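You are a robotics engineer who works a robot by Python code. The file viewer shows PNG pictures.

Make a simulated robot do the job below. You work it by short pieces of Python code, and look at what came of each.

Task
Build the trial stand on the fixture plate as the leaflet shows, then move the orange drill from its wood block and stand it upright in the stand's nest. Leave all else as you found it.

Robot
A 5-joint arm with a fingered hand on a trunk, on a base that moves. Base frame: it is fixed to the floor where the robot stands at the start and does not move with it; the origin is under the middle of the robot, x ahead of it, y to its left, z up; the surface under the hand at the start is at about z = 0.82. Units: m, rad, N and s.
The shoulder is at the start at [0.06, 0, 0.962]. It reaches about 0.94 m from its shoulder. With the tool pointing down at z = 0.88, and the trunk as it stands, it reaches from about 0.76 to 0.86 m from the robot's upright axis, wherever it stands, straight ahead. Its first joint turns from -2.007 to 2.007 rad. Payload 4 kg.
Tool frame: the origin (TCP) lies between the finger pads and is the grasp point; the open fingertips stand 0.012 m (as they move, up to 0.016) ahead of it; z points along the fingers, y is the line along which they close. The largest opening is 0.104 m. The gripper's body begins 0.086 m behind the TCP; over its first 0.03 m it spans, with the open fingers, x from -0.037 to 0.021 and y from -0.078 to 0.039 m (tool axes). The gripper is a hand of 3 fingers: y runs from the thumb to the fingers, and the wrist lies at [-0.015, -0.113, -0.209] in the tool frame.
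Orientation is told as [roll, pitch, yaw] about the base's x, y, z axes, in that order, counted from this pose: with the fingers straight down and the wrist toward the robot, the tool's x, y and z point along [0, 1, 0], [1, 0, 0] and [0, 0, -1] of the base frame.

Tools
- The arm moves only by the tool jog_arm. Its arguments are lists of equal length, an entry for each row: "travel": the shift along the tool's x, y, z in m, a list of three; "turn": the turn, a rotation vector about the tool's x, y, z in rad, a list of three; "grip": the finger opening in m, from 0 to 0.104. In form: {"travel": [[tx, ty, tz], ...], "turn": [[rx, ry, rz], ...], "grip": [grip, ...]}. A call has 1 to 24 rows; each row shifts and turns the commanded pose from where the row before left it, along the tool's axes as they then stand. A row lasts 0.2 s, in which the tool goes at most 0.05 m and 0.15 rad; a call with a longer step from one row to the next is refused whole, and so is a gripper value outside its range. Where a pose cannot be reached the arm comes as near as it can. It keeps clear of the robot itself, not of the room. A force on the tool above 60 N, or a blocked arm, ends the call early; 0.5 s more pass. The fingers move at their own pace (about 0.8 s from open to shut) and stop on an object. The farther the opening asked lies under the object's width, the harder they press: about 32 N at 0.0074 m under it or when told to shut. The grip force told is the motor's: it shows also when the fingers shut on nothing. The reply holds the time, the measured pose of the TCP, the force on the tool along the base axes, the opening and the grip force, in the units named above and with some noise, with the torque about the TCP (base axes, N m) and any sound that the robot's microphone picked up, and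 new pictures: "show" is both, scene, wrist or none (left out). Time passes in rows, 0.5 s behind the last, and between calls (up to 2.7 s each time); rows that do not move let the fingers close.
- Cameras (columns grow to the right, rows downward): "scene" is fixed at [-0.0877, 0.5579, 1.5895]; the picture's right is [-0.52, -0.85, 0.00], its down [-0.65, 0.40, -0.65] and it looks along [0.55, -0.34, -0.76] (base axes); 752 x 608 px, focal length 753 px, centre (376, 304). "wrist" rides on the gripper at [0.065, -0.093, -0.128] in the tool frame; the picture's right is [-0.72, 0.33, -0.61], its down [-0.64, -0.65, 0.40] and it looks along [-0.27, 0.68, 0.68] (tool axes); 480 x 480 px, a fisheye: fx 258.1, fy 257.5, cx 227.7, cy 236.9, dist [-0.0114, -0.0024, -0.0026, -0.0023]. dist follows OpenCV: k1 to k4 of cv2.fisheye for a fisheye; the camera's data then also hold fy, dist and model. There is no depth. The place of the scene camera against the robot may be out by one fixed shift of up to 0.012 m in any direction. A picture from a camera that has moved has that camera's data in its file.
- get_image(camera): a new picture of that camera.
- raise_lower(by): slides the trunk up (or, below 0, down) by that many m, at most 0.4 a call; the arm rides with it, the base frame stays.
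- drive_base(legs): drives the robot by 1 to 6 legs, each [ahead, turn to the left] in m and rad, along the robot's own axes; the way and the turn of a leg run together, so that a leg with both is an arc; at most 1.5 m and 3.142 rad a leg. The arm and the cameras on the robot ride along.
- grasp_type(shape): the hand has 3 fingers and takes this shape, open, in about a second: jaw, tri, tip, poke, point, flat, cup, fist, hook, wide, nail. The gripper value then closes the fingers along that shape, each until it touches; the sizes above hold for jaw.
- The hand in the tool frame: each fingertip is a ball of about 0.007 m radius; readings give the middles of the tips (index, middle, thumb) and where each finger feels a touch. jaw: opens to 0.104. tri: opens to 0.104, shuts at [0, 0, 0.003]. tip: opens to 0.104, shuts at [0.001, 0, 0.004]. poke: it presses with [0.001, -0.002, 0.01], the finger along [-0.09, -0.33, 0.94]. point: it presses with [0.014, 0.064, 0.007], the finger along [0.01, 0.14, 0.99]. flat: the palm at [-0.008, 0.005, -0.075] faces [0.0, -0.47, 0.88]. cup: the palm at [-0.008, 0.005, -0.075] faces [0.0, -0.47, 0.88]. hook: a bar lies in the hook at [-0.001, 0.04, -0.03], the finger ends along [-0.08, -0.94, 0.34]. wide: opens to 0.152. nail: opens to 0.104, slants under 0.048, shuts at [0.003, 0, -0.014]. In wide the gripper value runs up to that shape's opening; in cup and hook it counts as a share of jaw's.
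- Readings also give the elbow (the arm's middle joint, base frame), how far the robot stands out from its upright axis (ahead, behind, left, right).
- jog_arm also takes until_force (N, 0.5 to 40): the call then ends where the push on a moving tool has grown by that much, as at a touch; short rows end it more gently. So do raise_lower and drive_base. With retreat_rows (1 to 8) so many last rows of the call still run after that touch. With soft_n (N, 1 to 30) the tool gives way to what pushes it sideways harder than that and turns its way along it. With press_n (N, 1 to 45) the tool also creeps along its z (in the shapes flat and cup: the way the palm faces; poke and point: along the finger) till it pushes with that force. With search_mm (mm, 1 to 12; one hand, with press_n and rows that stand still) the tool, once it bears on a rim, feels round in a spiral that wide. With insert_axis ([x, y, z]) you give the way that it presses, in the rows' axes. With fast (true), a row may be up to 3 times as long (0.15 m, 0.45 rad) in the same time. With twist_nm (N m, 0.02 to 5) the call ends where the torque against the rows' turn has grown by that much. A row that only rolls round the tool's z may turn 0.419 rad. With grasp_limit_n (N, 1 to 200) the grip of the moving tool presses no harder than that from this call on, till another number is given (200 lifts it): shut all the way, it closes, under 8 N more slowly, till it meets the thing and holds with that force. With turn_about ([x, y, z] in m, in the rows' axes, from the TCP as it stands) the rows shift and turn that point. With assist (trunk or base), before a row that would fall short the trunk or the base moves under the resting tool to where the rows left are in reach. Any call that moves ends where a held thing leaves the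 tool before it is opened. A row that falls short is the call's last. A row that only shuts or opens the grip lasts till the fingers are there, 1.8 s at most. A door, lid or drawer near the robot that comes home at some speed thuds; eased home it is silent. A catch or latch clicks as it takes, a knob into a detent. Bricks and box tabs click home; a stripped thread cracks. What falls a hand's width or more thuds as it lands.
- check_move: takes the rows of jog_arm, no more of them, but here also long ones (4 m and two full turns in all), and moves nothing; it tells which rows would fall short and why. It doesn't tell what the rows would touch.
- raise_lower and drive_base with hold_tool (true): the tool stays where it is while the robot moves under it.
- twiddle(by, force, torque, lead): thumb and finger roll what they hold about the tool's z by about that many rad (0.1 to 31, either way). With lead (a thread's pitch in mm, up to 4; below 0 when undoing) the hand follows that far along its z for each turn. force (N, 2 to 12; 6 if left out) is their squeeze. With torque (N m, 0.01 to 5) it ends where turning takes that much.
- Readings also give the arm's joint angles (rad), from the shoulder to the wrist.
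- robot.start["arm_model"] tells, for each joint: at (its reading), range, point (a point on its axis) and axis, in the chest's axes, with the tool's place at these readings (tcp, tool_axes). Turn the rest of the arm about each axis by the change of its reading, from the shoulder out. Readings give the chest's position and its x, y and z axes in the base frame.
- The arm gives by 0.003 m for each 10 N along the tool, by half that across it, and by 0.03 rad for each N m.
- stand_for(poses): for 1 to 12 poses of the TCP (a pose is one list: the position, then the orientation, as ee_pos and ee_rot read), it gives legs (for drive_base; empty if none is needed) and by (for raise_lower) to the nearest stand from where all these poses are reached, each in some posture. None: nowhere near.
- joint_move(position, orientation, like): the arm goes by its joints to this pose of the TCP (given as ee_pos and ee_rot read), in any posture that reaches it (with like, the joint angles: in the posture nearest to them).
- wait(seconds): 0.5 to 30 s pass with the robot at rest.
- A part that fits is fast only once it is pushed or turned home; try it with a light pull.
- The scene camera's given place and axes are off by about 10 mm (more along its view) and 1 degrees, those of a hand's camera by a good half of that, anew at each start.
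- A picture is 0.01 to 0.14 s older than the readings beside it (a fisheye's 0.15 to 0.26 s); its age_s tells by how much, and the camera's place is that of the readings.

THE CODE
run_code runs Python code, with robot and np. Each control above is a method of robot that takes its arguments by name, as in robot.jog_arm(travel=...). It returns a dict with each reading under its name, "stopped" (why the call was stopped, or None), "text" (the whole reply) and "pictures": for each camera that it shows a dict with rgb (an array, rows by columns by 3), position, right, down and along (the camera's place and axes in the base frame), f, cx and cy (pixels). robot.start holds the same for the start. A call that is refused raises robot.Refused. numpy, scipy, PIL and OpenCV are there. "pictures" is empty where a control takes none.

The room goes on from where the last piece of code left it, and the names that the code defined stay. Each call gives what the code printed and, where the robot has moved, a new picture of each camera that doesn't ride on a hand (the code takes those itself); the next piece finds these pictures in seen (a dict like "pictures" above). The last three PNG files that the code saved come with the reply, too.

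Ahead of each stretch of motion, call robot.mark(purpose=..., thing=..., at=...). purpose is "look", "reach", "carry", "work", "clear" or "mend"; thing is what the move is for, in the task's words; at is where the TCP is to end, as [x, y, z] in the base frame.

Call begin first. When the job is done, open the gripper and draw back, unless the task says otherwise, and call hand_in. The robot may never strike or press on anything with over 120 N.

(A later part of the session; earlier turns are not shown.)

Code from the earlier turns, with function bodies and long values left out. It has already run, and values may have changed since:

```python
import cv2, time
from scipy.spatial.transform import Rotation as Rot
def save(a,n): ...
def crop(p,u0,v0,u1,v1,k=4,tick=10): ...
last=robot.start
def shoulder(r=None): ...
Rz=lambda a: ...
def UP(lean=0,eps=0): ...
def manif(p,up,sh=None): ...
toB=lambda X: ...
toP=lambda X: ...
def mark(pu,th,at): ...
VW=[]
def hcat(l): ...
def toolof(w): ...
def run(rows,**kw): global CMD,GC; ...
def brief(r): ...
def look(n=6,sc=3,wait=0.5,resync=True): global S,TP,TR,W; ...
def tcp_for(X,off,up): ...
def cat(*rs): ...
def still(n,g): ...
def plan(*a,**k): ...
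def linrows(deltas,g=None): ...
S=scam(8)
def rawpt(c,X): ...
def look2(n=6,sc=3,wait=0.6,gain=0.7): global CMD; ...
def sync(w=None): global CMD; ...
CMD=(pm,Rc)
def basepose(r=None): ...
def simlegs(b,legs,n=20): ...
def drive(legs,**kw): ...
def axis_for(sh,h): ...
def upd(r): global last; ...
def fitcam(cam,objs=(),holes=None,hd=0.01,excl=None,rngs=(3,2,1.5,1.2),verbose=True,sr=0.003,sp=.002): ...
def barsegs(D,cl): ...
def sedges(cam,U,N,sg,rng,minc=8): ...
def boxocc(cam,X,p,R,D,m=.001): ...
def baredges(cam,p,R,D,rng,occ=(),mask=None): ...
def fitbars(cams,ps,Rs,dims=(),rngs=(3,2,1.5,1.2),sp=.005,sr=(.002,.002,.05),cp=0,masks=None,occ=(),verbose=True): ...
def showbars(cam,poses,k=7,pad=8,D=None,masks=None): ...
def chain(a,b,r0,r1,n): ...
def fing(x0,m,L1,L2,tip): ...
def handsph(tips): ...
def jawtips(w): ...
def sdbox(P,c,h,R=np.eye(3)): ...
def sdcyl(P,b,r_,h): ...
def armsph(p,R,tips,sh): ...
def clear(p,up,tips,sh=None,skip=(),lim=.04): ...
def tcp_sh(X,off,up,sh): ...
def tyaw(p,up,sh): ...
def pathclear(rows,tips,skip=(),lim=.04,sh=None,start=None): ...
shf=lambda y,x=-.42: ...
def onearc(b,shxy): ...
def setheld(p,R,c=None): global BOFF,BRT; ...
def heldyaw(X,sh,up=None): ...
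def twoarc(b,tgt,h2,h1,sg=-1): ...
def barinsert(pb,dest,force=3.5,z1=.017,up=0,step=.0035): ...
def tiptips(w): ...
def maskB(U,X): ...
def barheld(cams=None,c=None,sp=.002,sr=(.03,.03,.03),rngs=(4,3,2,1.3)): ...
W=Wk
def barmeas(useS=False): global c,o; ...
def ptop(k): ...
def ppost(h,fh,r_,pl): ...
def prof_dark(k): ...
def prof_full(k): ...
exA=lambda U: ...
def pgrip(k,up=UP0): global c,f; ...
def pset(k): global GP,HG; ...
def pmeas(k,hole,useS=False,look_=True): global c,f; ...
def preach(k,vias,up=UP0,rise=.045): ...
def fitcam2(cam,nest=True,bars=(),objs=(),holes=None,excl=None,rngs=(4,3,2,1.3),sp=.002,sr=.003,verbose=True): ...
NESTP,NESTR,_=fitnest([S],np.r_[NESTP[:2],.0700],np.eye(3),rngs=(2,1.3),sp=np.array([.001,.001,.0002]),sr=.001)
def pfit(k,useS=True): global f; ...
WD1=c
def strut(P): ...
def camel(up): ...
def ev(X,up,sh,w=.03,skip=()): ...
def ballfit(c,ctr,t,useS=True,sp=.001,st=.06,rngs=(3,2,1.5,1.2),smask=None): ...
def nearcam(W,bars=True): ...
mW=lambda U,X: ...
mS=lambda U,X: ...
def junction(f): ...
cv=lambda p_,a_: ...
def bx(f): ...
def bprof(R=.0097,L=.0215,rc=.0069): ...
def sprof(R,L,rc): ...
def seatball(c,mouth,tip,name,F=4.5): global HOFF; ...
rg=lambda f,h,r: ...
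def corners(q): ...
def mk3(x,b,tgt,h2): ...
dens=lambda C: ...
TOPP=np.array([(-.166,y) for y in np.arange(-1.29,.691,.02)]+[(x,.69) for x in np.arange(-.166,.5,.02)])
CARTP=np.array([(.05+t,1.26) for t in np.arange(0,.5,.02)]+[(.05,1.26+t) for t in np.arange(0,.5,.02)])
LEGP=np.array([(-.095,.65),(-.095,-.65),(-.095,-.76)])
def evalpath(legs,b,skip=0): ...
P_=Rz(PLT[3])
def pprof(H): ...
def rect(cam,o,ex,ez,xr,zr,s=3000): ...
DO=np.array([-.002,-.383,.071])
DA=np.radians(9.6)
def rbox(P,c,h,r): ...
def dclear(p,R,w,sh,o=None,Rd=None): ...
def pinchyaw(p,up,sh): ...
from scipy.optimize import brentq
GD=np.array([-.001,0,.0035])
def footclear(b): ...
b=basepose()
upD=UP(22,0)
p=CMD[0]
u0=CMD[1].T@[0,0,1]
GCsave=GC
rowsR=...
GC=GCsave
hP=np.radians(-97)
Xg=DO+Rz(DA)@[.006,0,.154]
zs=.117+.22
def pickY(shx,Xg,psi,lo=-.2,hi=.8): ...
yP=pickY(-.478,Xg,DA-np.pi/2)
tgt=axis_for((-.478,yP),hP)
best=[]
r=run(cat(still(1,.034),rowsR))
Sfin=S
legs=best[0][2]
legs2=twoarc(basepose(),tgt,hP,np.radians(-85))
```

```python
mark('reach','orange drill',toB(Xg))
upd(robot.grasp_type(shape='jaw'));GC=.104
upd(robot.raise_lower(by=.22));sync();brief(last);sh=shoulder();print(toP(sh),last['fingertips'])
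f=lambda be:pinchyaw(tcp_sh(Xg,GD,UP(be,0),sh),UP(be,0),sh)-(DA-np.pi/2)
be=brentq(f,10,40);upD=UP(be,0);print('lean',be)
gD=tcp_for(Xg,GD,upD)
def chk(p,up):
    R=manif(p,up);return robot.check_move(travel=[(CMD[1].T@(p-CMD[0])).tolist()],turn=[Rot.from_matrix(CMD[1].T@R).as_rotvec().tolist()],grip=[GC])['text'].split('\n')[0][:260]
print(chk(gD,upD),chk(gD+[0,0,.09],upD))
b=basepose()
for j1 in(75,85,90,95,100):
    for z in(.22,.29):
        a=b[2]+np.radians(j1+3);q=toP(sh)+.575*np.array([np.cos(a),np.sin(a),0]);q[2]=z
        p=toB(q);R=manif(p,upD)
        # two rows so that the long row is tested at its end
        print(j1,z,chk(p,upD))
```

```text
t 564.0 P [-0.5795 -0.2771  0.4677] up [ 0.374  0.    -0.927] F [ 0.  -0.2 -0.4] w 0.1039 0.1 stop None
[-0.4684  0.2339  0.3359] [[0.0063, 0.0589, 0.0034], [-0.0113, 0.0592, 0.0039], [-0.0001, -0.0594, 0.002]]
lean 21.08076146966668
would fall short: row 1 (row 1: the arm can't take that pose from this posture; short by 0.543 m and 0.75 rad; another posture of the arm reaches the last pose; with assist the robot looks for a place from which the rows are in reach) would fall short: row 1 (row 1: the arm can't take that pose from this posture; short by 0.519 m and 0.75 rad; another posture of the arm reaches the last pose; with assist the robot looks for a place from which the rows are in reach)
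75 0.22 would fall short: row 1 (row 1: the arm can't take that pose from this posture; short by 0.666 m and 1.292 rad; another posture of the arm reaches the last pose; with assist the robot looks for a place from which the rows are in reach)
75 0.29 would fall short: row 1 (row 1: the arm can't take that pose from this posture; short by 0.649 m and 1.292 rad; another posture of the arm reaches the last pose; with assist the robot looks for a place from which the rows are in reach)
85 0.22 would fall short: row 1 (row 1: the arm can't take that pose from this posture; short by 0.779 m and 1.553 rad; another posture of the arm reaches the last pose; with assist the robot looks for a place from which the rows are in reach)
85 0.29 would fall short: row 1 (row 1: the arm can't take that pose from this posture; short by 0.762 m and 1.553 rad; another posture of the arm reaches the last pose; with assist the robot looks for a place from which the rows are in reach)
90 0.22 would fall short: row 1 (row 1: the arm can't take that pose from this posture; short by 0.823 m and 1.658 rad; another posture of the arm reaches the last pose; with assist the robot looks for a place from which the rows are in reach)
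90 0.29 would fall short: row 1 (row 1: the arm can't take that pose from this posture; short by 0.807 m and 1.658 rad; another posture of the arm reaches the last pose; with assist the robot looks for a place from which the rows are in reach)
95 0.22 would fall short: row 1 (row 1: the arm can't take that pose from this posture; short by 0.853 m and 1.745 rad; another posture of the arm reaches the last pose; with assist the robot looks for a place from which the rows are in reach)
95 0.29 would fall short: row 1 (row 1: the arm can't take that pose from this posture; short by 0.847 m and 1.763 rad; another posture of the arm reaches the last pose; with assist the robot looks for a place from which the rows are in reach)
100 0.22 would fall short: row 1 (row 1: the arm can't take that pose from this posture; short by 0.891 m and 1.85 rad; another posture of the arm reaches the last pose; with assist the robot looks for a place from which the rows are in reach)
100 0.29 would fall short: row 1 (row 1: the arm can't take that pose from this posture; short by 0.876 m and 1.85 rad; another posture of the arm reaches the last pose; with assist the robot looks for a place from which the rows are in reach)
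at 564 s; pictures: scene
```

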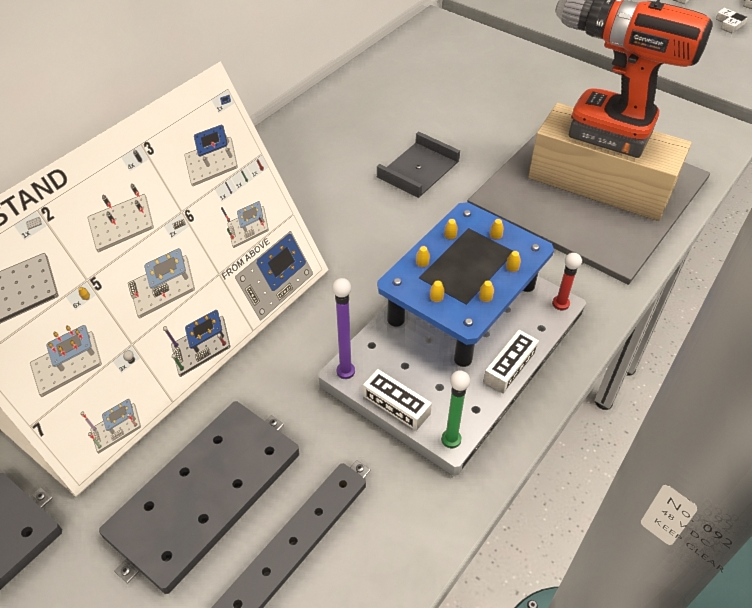

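```python
def arcrows(p1,up,n=24,start=None,sh=None):
    sh=shoulder() if sh is None else sh;p0,R0=start or CMD;u0=R0.T@[0,0,1]
    cy=lambda p:np.array([np.hypot(*(p-sh)[:2]),np.arctan2(*(p-sh)[1::-1]),p[2]])
    a,b_=cy(p0),cy(p1);b_[1]=a[1]+(b_[1]-a[1]+np.pi)%(2*np.pi)-np.pi;tr=[];tu=[]
    for k in range(1,n+1):
        t=k/n;z=a+(b_-a)*t;p=np.r_[sh[:2]+z[0]*np.array([np.cos(z[1]),np.sin(z[1])]),z[2]];R=manif(p,u0+(up-u0)*t,sh)
        tr.append((R0.T@(p-p0)).tolist());tu.append(Rot.from_matrix(R0.T@R).as_rotvec().tolist());p0,R0=p,R
    return dict(travel=tr,turn=tu,grip=[GC]*n)
def chk(p,up):return robot.check_move(**arcrows(p,up))['text'].split('\n')[0][:200]
print(chk(gD,upD),chk(gD+[0,0,.09],upD))
for j1 in(85,90,95,100,105):
    for z in(.22,.30):
        a=b[2]+np.radians(j1+3);q=toP(sh)+.575*np.array([np.cos(a),np.sin(a),0]);q[2]=z
        print(j1,z,chk(toB(q),upD))
hov=gD+[0,0,.075]
rows=plan([toB([-.22,-.36,.42]),hov+[0,0,.04],hov],grip=.09,ups=upD,vs=[.22,.2,.1],acc=.35,blend=[.15,.03,0])
print(len(rows['grip']),toP(hov),pathclear(rows,jawtips,skip=('drill',)),dclear(hov,manif(hov,upD),.09,sh),robot.check_move(**{k:v[:24] for k,v in rows.items()})['text'])
```

```text
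every row is in reach every row is in reach
85 0.22 every row is in reach
85 0.3 every row is in reach
90 0.22 every row is in reach
90 0.3 every row is in reach
95 0.22 every row is in reach
95 0.3 every row is in reach
100 0.22 every row is in reach
100 0.3 every row is in reach
105 0.22 would fall short: row 24 (row 24: the arm would meet the robot's body; short by 0.016 m and 0.035 rad; the last pose is in reach with the trunk moved by 0.2 m; with assist the robot looks for a place 
105 0.3 every row is in reach
18 [ 0.0036 -0.3821  0.3036] {} {'housing': (37, 25), 'chuck': (65, 12), 'slider': (44, 25), 'button': (80, 25), 'trigger': (95, 25), 'handle': (86, 25), 'foot': (161, 25)} every row is in reach
fingertips at the last pose, as now bent (base frame): [[0.533, -0.229, 1.147], [0.519, -0.236, 1.14], [0.468, -0.129, 1.146]]
at 564 s; pictures: scene
```

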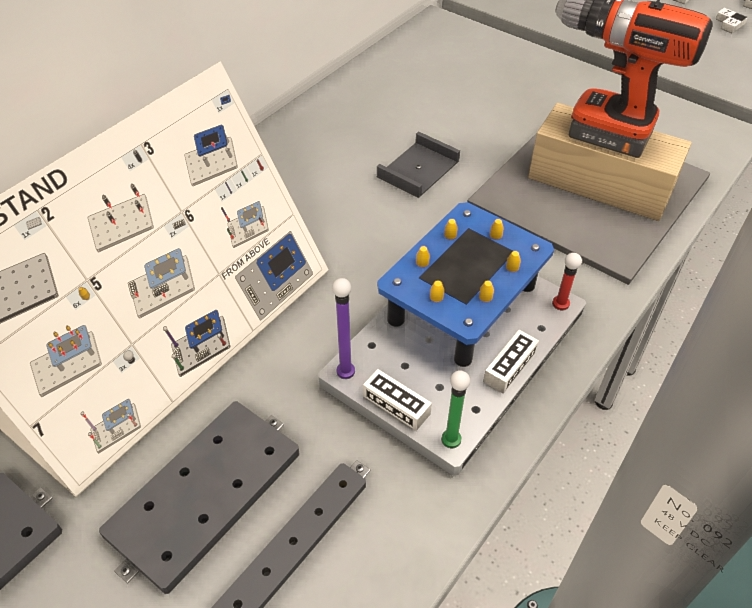

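```python
mark('reach','orange drill',gD);r=run(rows);look2();WH=W
save(cv2.resize(W['rgb'],None,fx=2,fy=2,interpolation=cv2.INTER_CUBIC),'w.png');print(W['position'],W['raw']['r']['mean force'],W['raw']['r']['ft_torque'])
```

```text
t 568.1 P [ 0.0057 -0.3825  0.3042] up [ 0.36   0.002 -0.933] F [0.1 0.7 0.2] w 0.0914 0.1 stop None
servo resid (tool) mm [0.9 1.4 0.5] rad [-0.001  0.001 -0.003]
[ 0.0008 -0.2884  0.4544] [0.53, 0.32, 0.47] [-0.02, 0.0, 0.02]
at 569 s; pictures: scene, w.png
```

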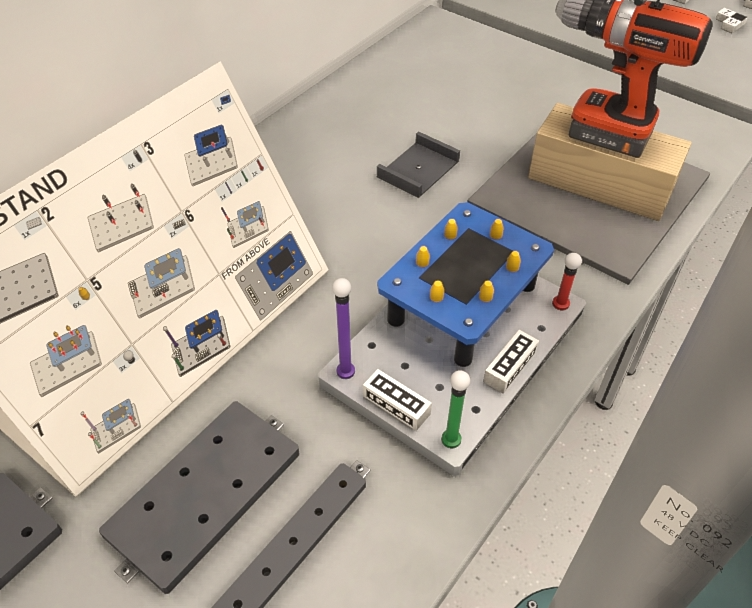

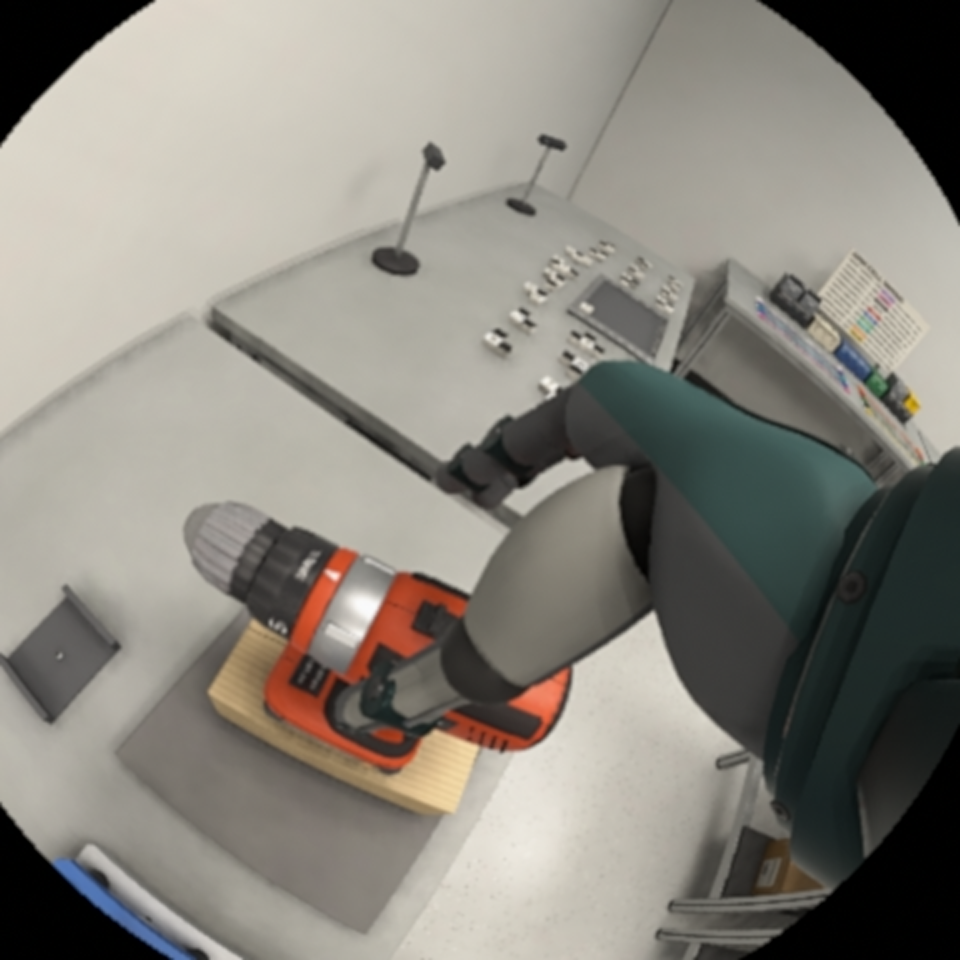

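```python
ex=Rz(DA)[:,0];ey=Rz(DA)[:,1];ez=np.array([0,0,1.])
save(hcat([rect(WH,DO+[0,0,.168],ex,ey,(-.1,.14),(-.07,.07),4000),rect(WH,DO+[0,0,.004],ex,ey,(-.11,.11),(-.06,.08),4000)]),'a.png')
save(np.vstack([hcat([rect(WD1,DO+[0,0,.168],ex,ez,(.01,.13),(-.04,.04),8000),rect(VW[108],DO+[0,0,.168],ex,ez,(.01,.13),(-.04,.04),8000)]),
 hcat([rect(WH,DO+[0,0,.168],ex,(ey*.91-ez*.41),(.01,.13),(-.04,.04),8000),rect(Sfin,DO+[0,0,.168],ex,(ez*.885-ey*.465),(.01,.13),(-.04,.04),8000)])]),'b.png')
```

```text
at 569 s; pictures: a.png, b.png
```

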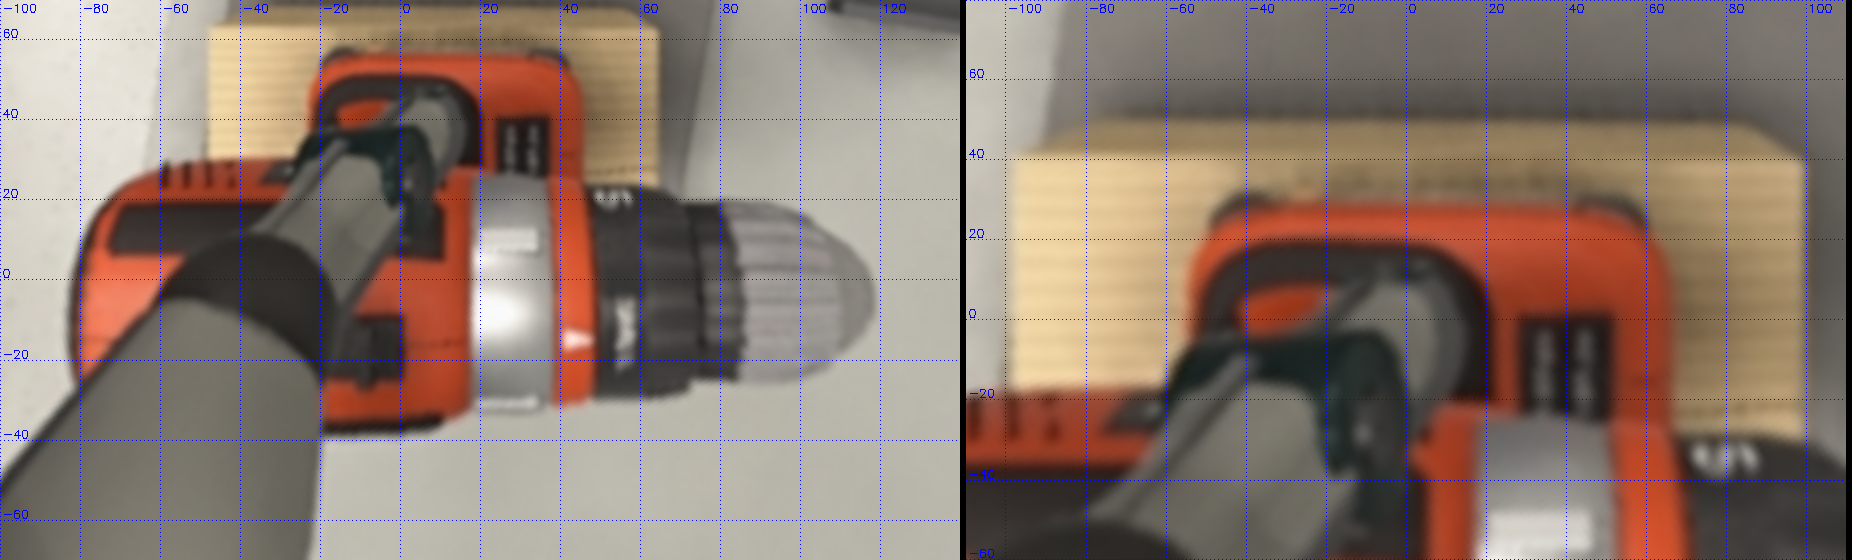

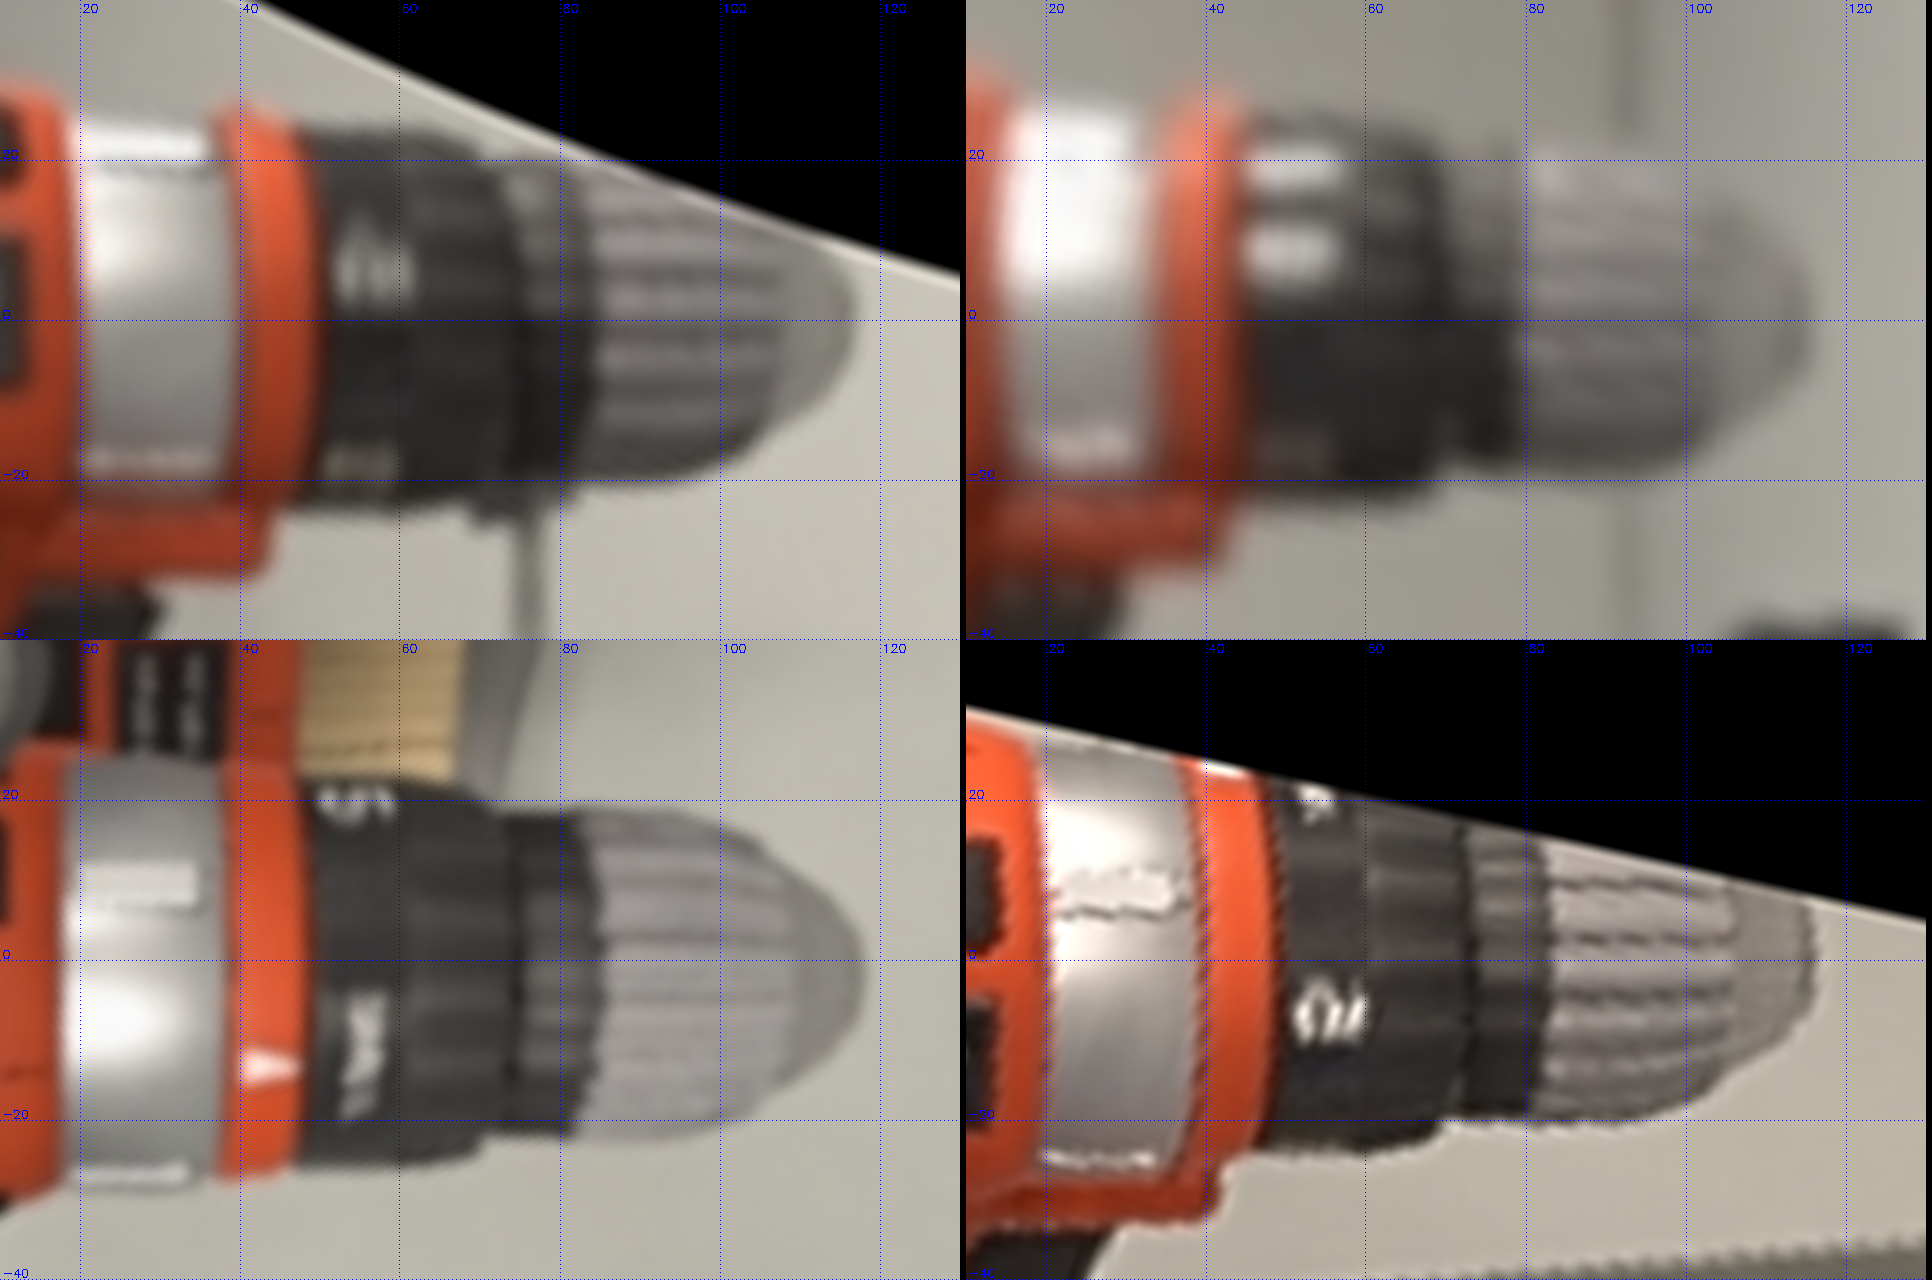

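```python
DOr=DO+ey*(-.0017)+ex*.0005
Xg=DOr+Rz(DA)@[.006,0,.154];gD=tcp_for(rawpt(W,Xg),GD,upD)
rows=plan([gD*np.array([1,1,0])+ez*(CMD[0][2]-.025),gD],ups=upD,v=.09,blend=.01,grip=.08,gspan=(.5,1))
mark('reach','orange drill',gD);r=run(rows,until_force=5);look2();WG=W
print(dclear(*toolof(W['raw']),.08,shoulder(),o=DOr),W['raw']['r']['mean force'],W['raw']['r']['ft_torque'],W['raw']['r']['fingertips'])
print('tips in drill frame',(np.array(W['raw']['r']['fingertips'])@W['TR'].T+W['TP']-DOr)@Rz(DA))
save(cv2.resize(W['rgb'],None,fx=2,fy=2,interpolation=cv2.INTER_CUBIC),'w.png');save(crop(S,545,0,725,175,5),'a.png')
save(hcat([rect(W,DOr+[0,0,.168],ex,ey,(-.1,.14),(-.07,.07),4000),rect(W,DOr+[0,0,.004],ex,ey,(-.11,.11),(-.06,.08),4000)]),'b.png')
```

```text
t 572.1 P [ 0.0043 -0.3817  0.2281] up [ 0.36   0.001 -0.933] F [-0.1  0.5  0.7] w 0.08 0.0 stop None
servo resid (tool) mm [ 0.7 -0.7  0.4] rad [-0.    -0.    -0.004]
{'housing': (10, 12), 'chuck': (38, 12), 'slider': (22, 48), 'button': (15, 25), 'trigger': (36, 25), 'handle': (26, 25), 'foot': (85, 25)} [-0.01, 0.05, 0.17] [0.0, 0.02, 0.0] [[0.0062, 0.047, 0.0039], [-0.0113, 0.0462, 0.0044], [0.0001, -0.0479, 0.0034]]
tips in drill frame [[ 0.0131 -0.045   0.156 ]
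 [-0.0031 -0.0442  0.1493]
 [ 0.007   0.0499  0.1542]]
at 573 s; pictures: scene, w.png, a.png, b.png
```

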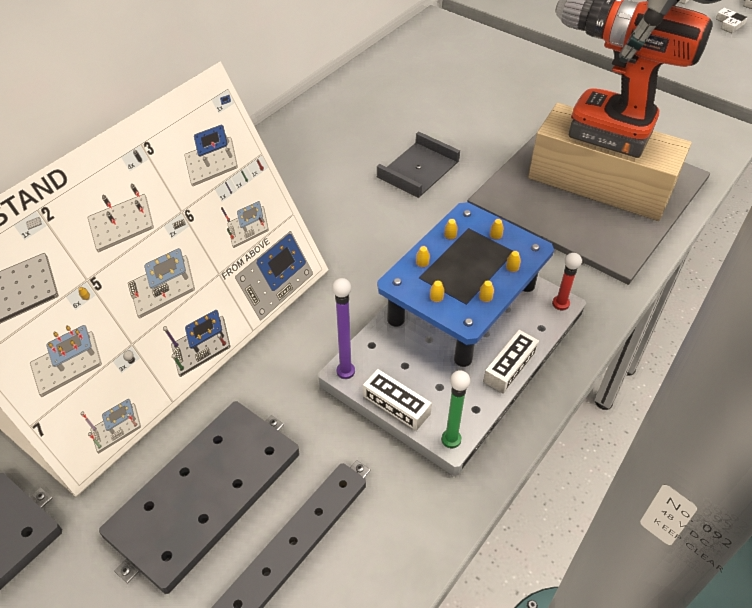

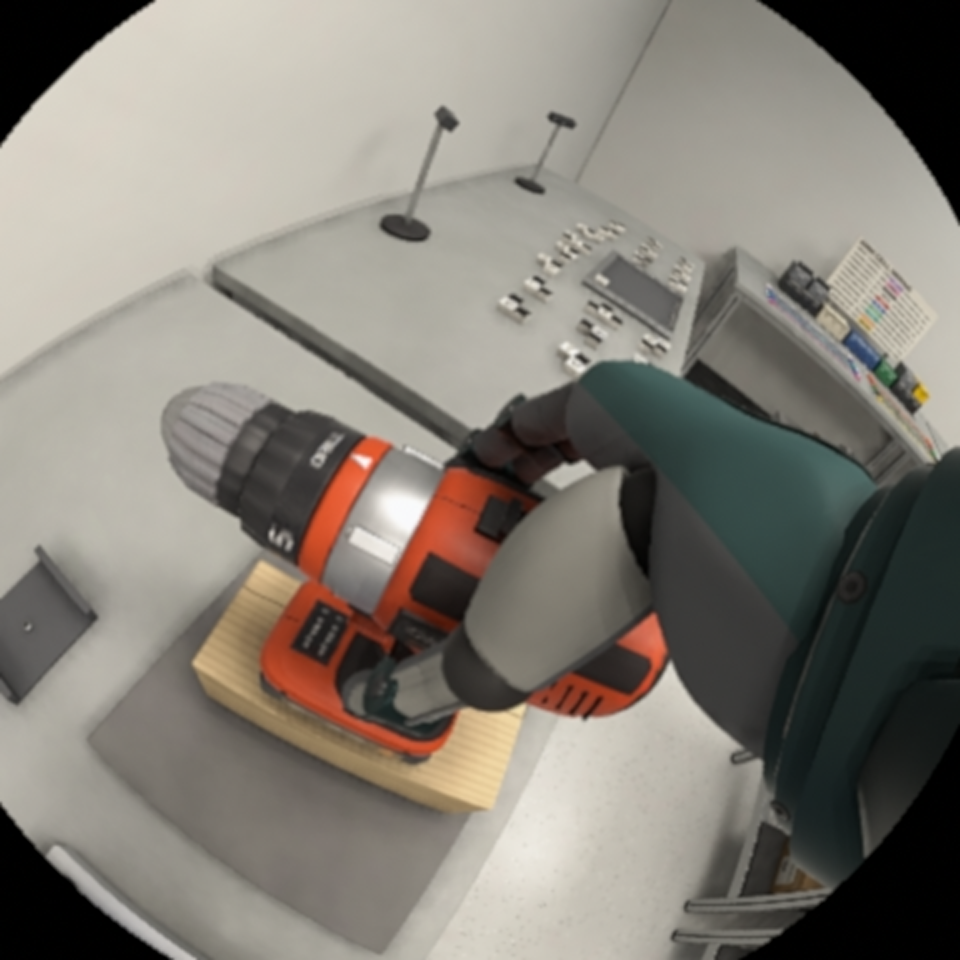

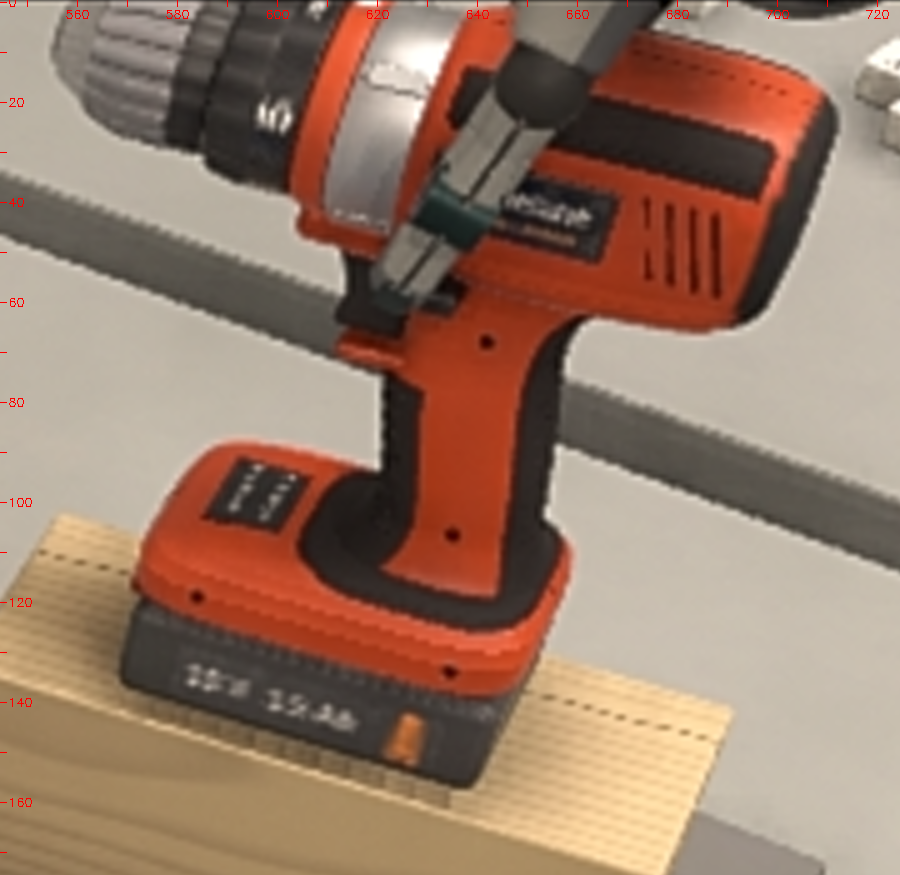

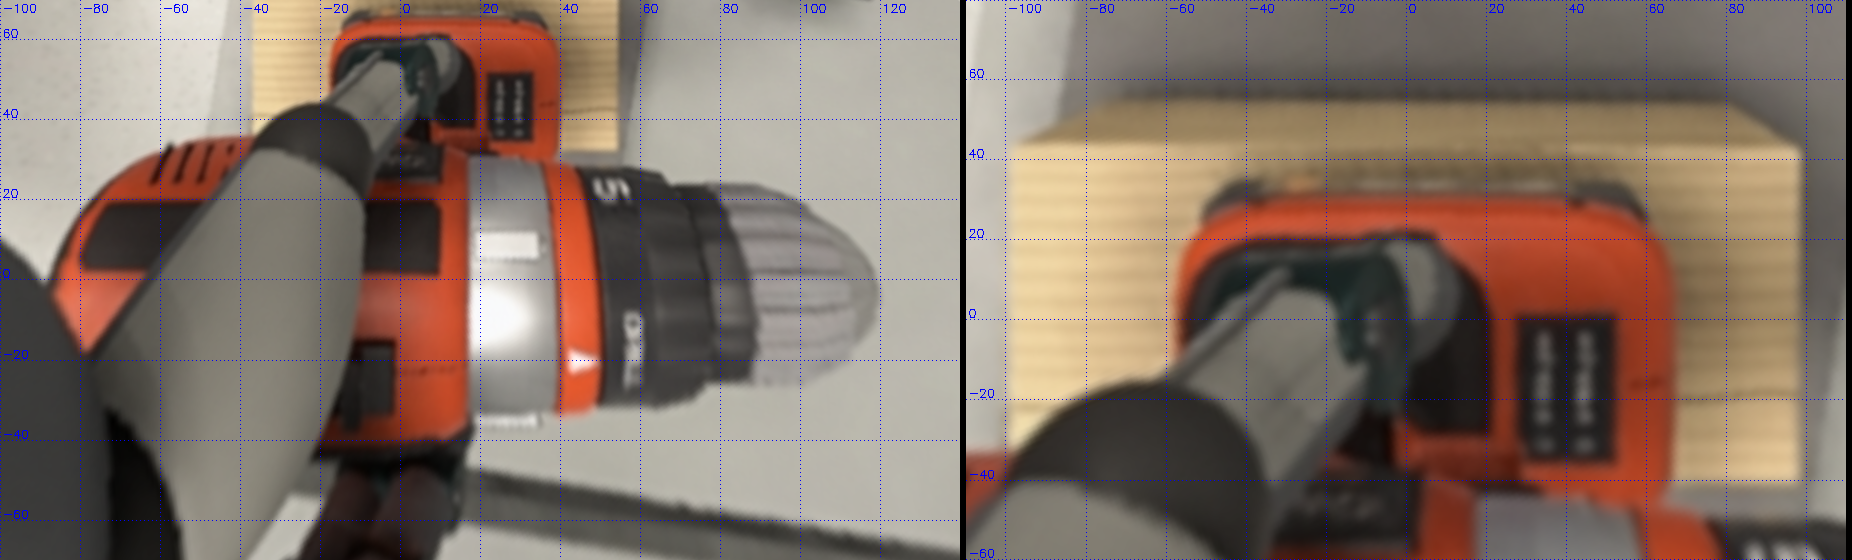

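```python
F0=np.array(W['raw']['r']['mean force'])
d=-.002*ey+.001*ez
rows=cat(linrows([d],.068),still(1,0.0),still(2,0.0))
r=run(rows,grasp_limit_n=200);look2();WG2=W
rr=W['raw']['r'];print(rr['mean force'],rr['ft_torque'],rr['touch'],rr['grip_force'])
print('tips in drill frame',(np.array(rr['fingertips'])@W['TR'].T+W['TP']-DOr)@Rz(DA))
print('touch in drill frame',[None if t is None else ((W['TR']@np.array(t)+W['TP']-DOr)@Rz(DA)).round(4) for t in rr['touch']])
save(hcat([crop(WG['S'],545,0,725,175,5),crop(S,545,0,725,175,5)]),'a.png');save(hcat([crop(WG,70,180,350,410,3),crop(W,70,180,350,410,3)]),'b.png')
```

```text
t 575.4 P [ 0.003  -0.3838  0.2285] up [ 0.356  0.    -0.934] F [0.4 0.8 0.3] w 0.0405 32.0 stop None
   | mean force: [-0.15, 0.77, 0.21]
   | touch: [[0.0048, 0.0242, 0.003], [-0.0116, 0.0243, 0.0026], [-0.0001, -0.0263, 0.0021]]
servo resid (tool) mm [-1.1 -0.5  0.6] rad [ 0.    -0.004 -0.002]
[0.67, 1.97, 0.05] [0.03, 0.04, 0.04] [[0.0063, 0.0241, 0.003], [-0.0104, 0.0255, 0.0031], [-0.0007, -0.0269, 0.0028]] 32.0
tips in drill frame [[ 0.0113 -0.0286  0.1563]
 [-0.0045 -0.0303  0.1501]
 [ 0.0055  0.0314  0.1547]]
touch in drill frame [array([ 0.0112, -0.0242,  0.157 ]), array([-0.0043, -0.0256,  0.1509]), array([0.0046, 0.0268, 0.1546])]
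at 576 s; pictures: scene, a.png, b.png
```

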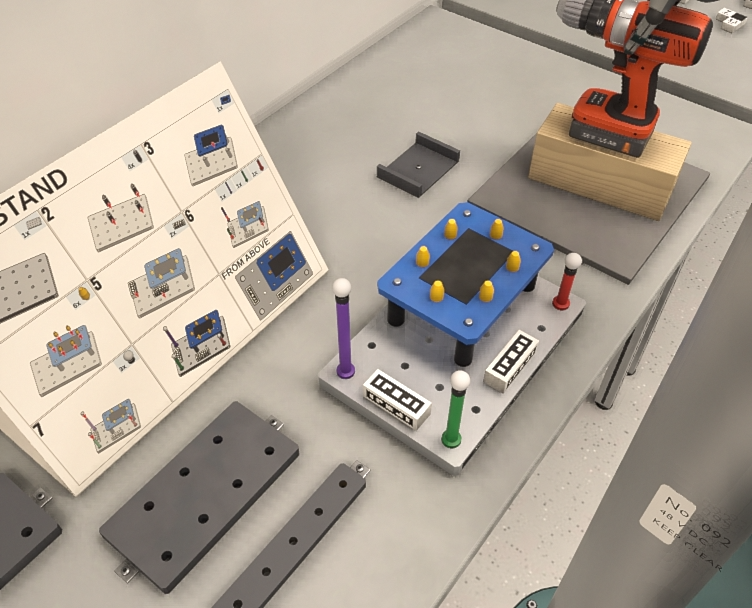

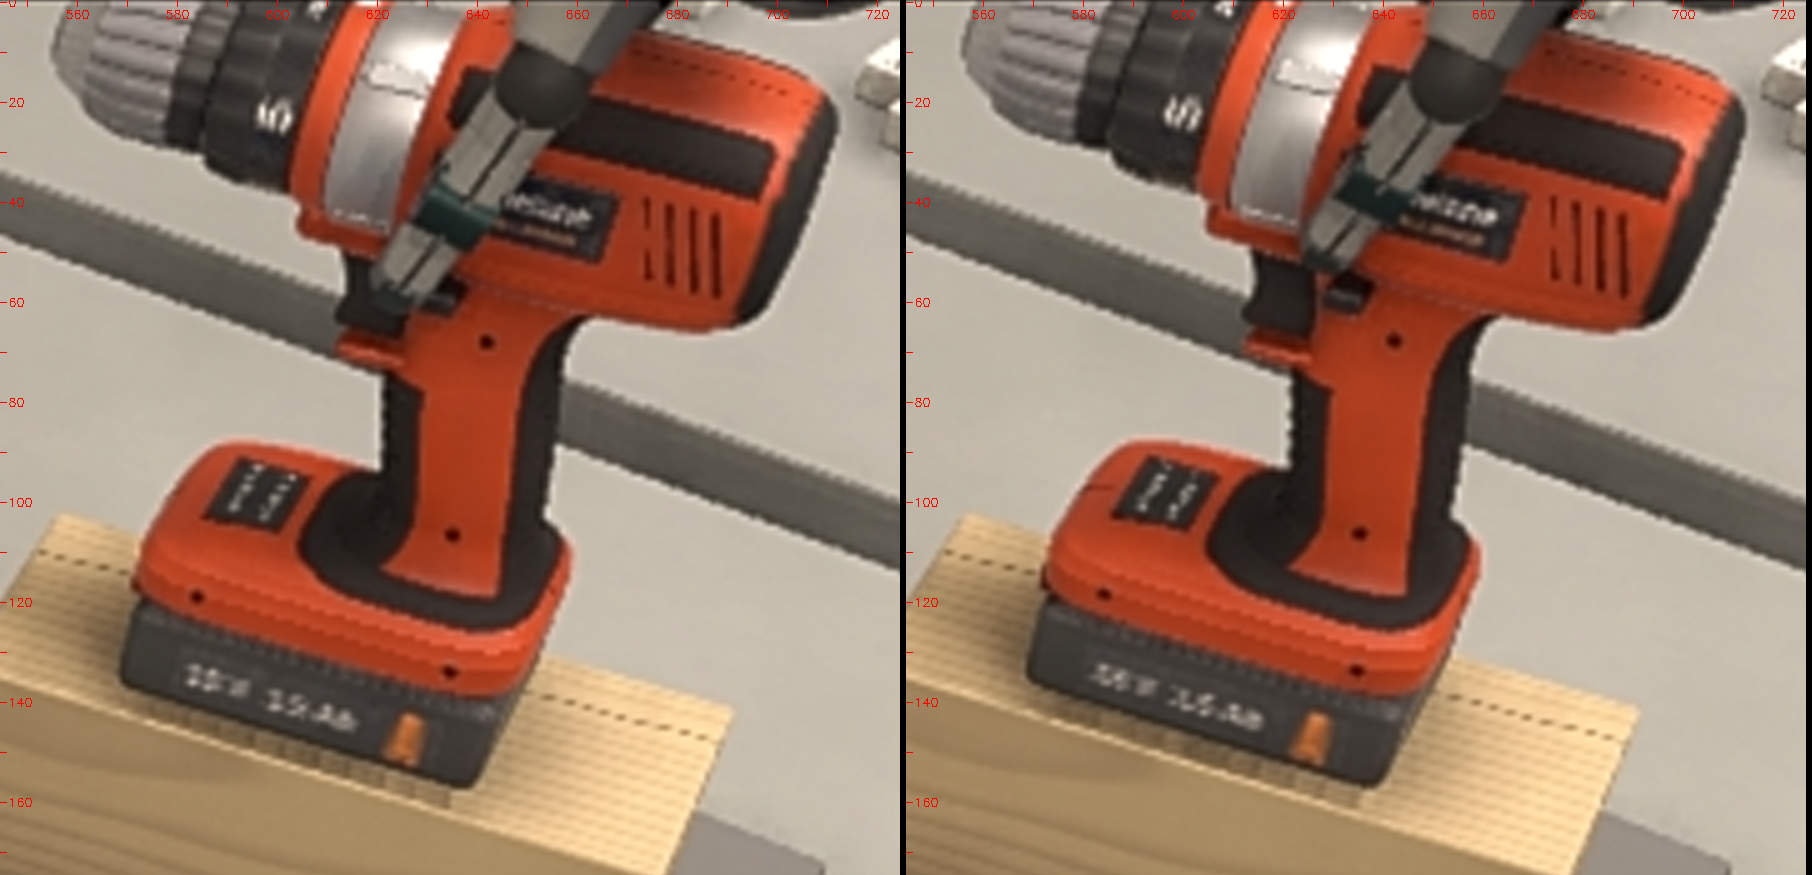

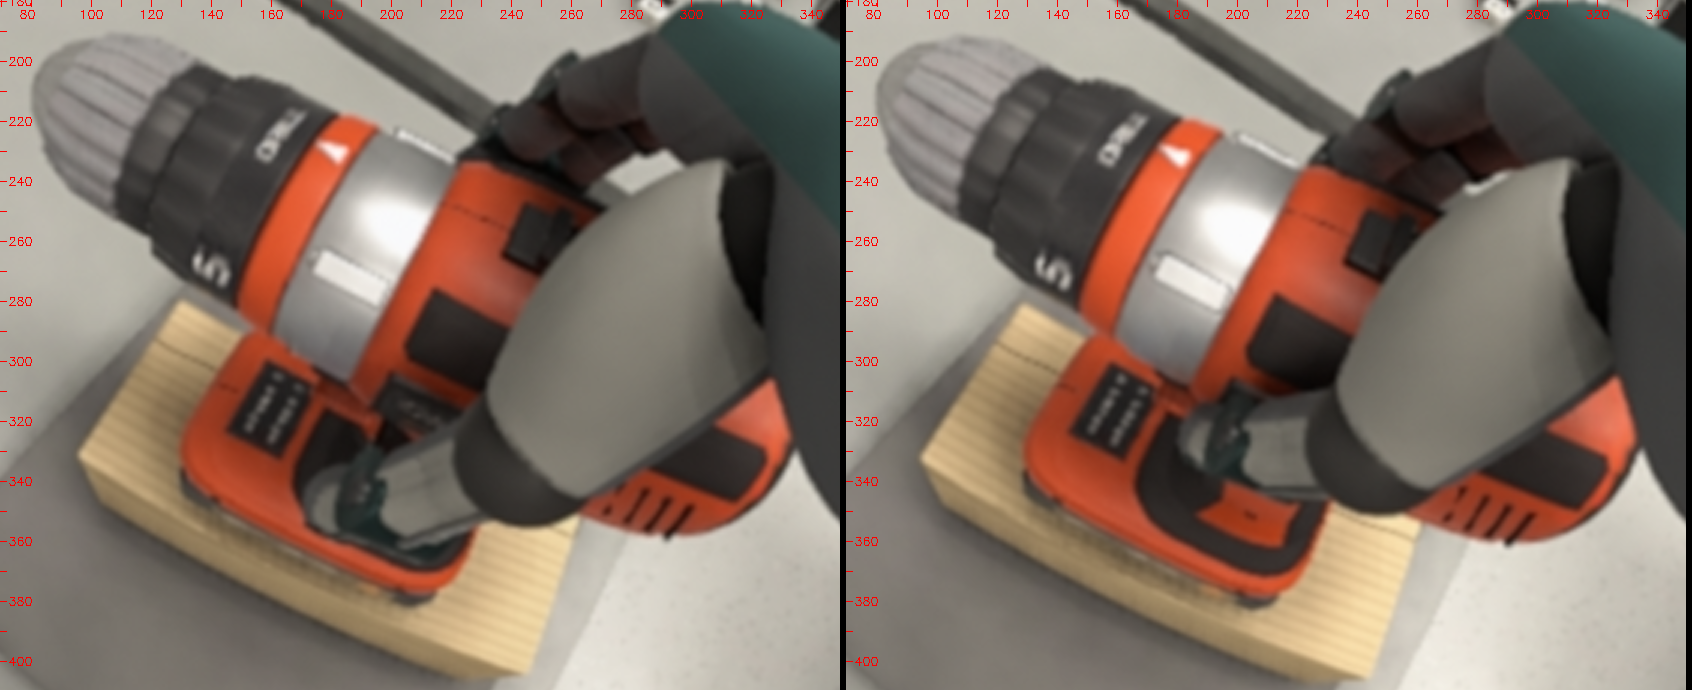

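```python
mark('carry','orange drill into the nest',toB([NESTP[0],NESTP[1],.225]))
r=run(linrows([[0,0,.002],[0,0,.003],[0,0,.004],[0,0,.004],[0,0,.003],[0,0,.002]]));look2();WL=W
def ft(n=1):
    rr=W['raw']['r'];F=np.array(rr['mean force'])@P_;T=np.array(rr['ft_torque'])@P_;return F,T
F,T=ft();print('F',F,'T',T,'CoM offset (drill axes)',np.array([T[1]/-F[2],-T[0]/-F[2],0])@Rz(DA));rr=W['raw']['r'];print(rr['touch'],rr['gripper_width'],rr['grip_force'])
save(hcat([crop(WG2['S'],545,0,725,175,5),crop(S,545,0,725,175,5)]),'a.png');save(hcat([crop(WG2,70,180,350,410,3),crop(W,70,180,350,410,3)]),'b.png')
```

```text
t 577.7 P [ 0.0035 -0.3857  0.2489] up [ 0.357  0.001 -0.934] F [-0.2 -0.2 -8.5] w 0.0405 32.3 stop None
   | touch: [[0.0048, 0.0255, 0.0035], [-0.0113, 0.0249, 0.0032], [0.0003, -0.0263, 0.0015]]
servo resid (tool) mm [ 0.9  0.7 -1. ] rad [ 0.001 -0.004 -0.003]
F [ 0.1303 -0.2514 -8.88  ] T [-0.0082  0.0351  0.03  ] CoM offset (drill axes) [0.0041 0.0003 0.    ]
[[0.0051, 0.0247, 0.0024], [-0.0102, 0.0259, 0.0026], [-0.0004, -0.0278, 0.002]] 0.0405 32.3
at 578 s; pictures: scene, a.png, b.png
```

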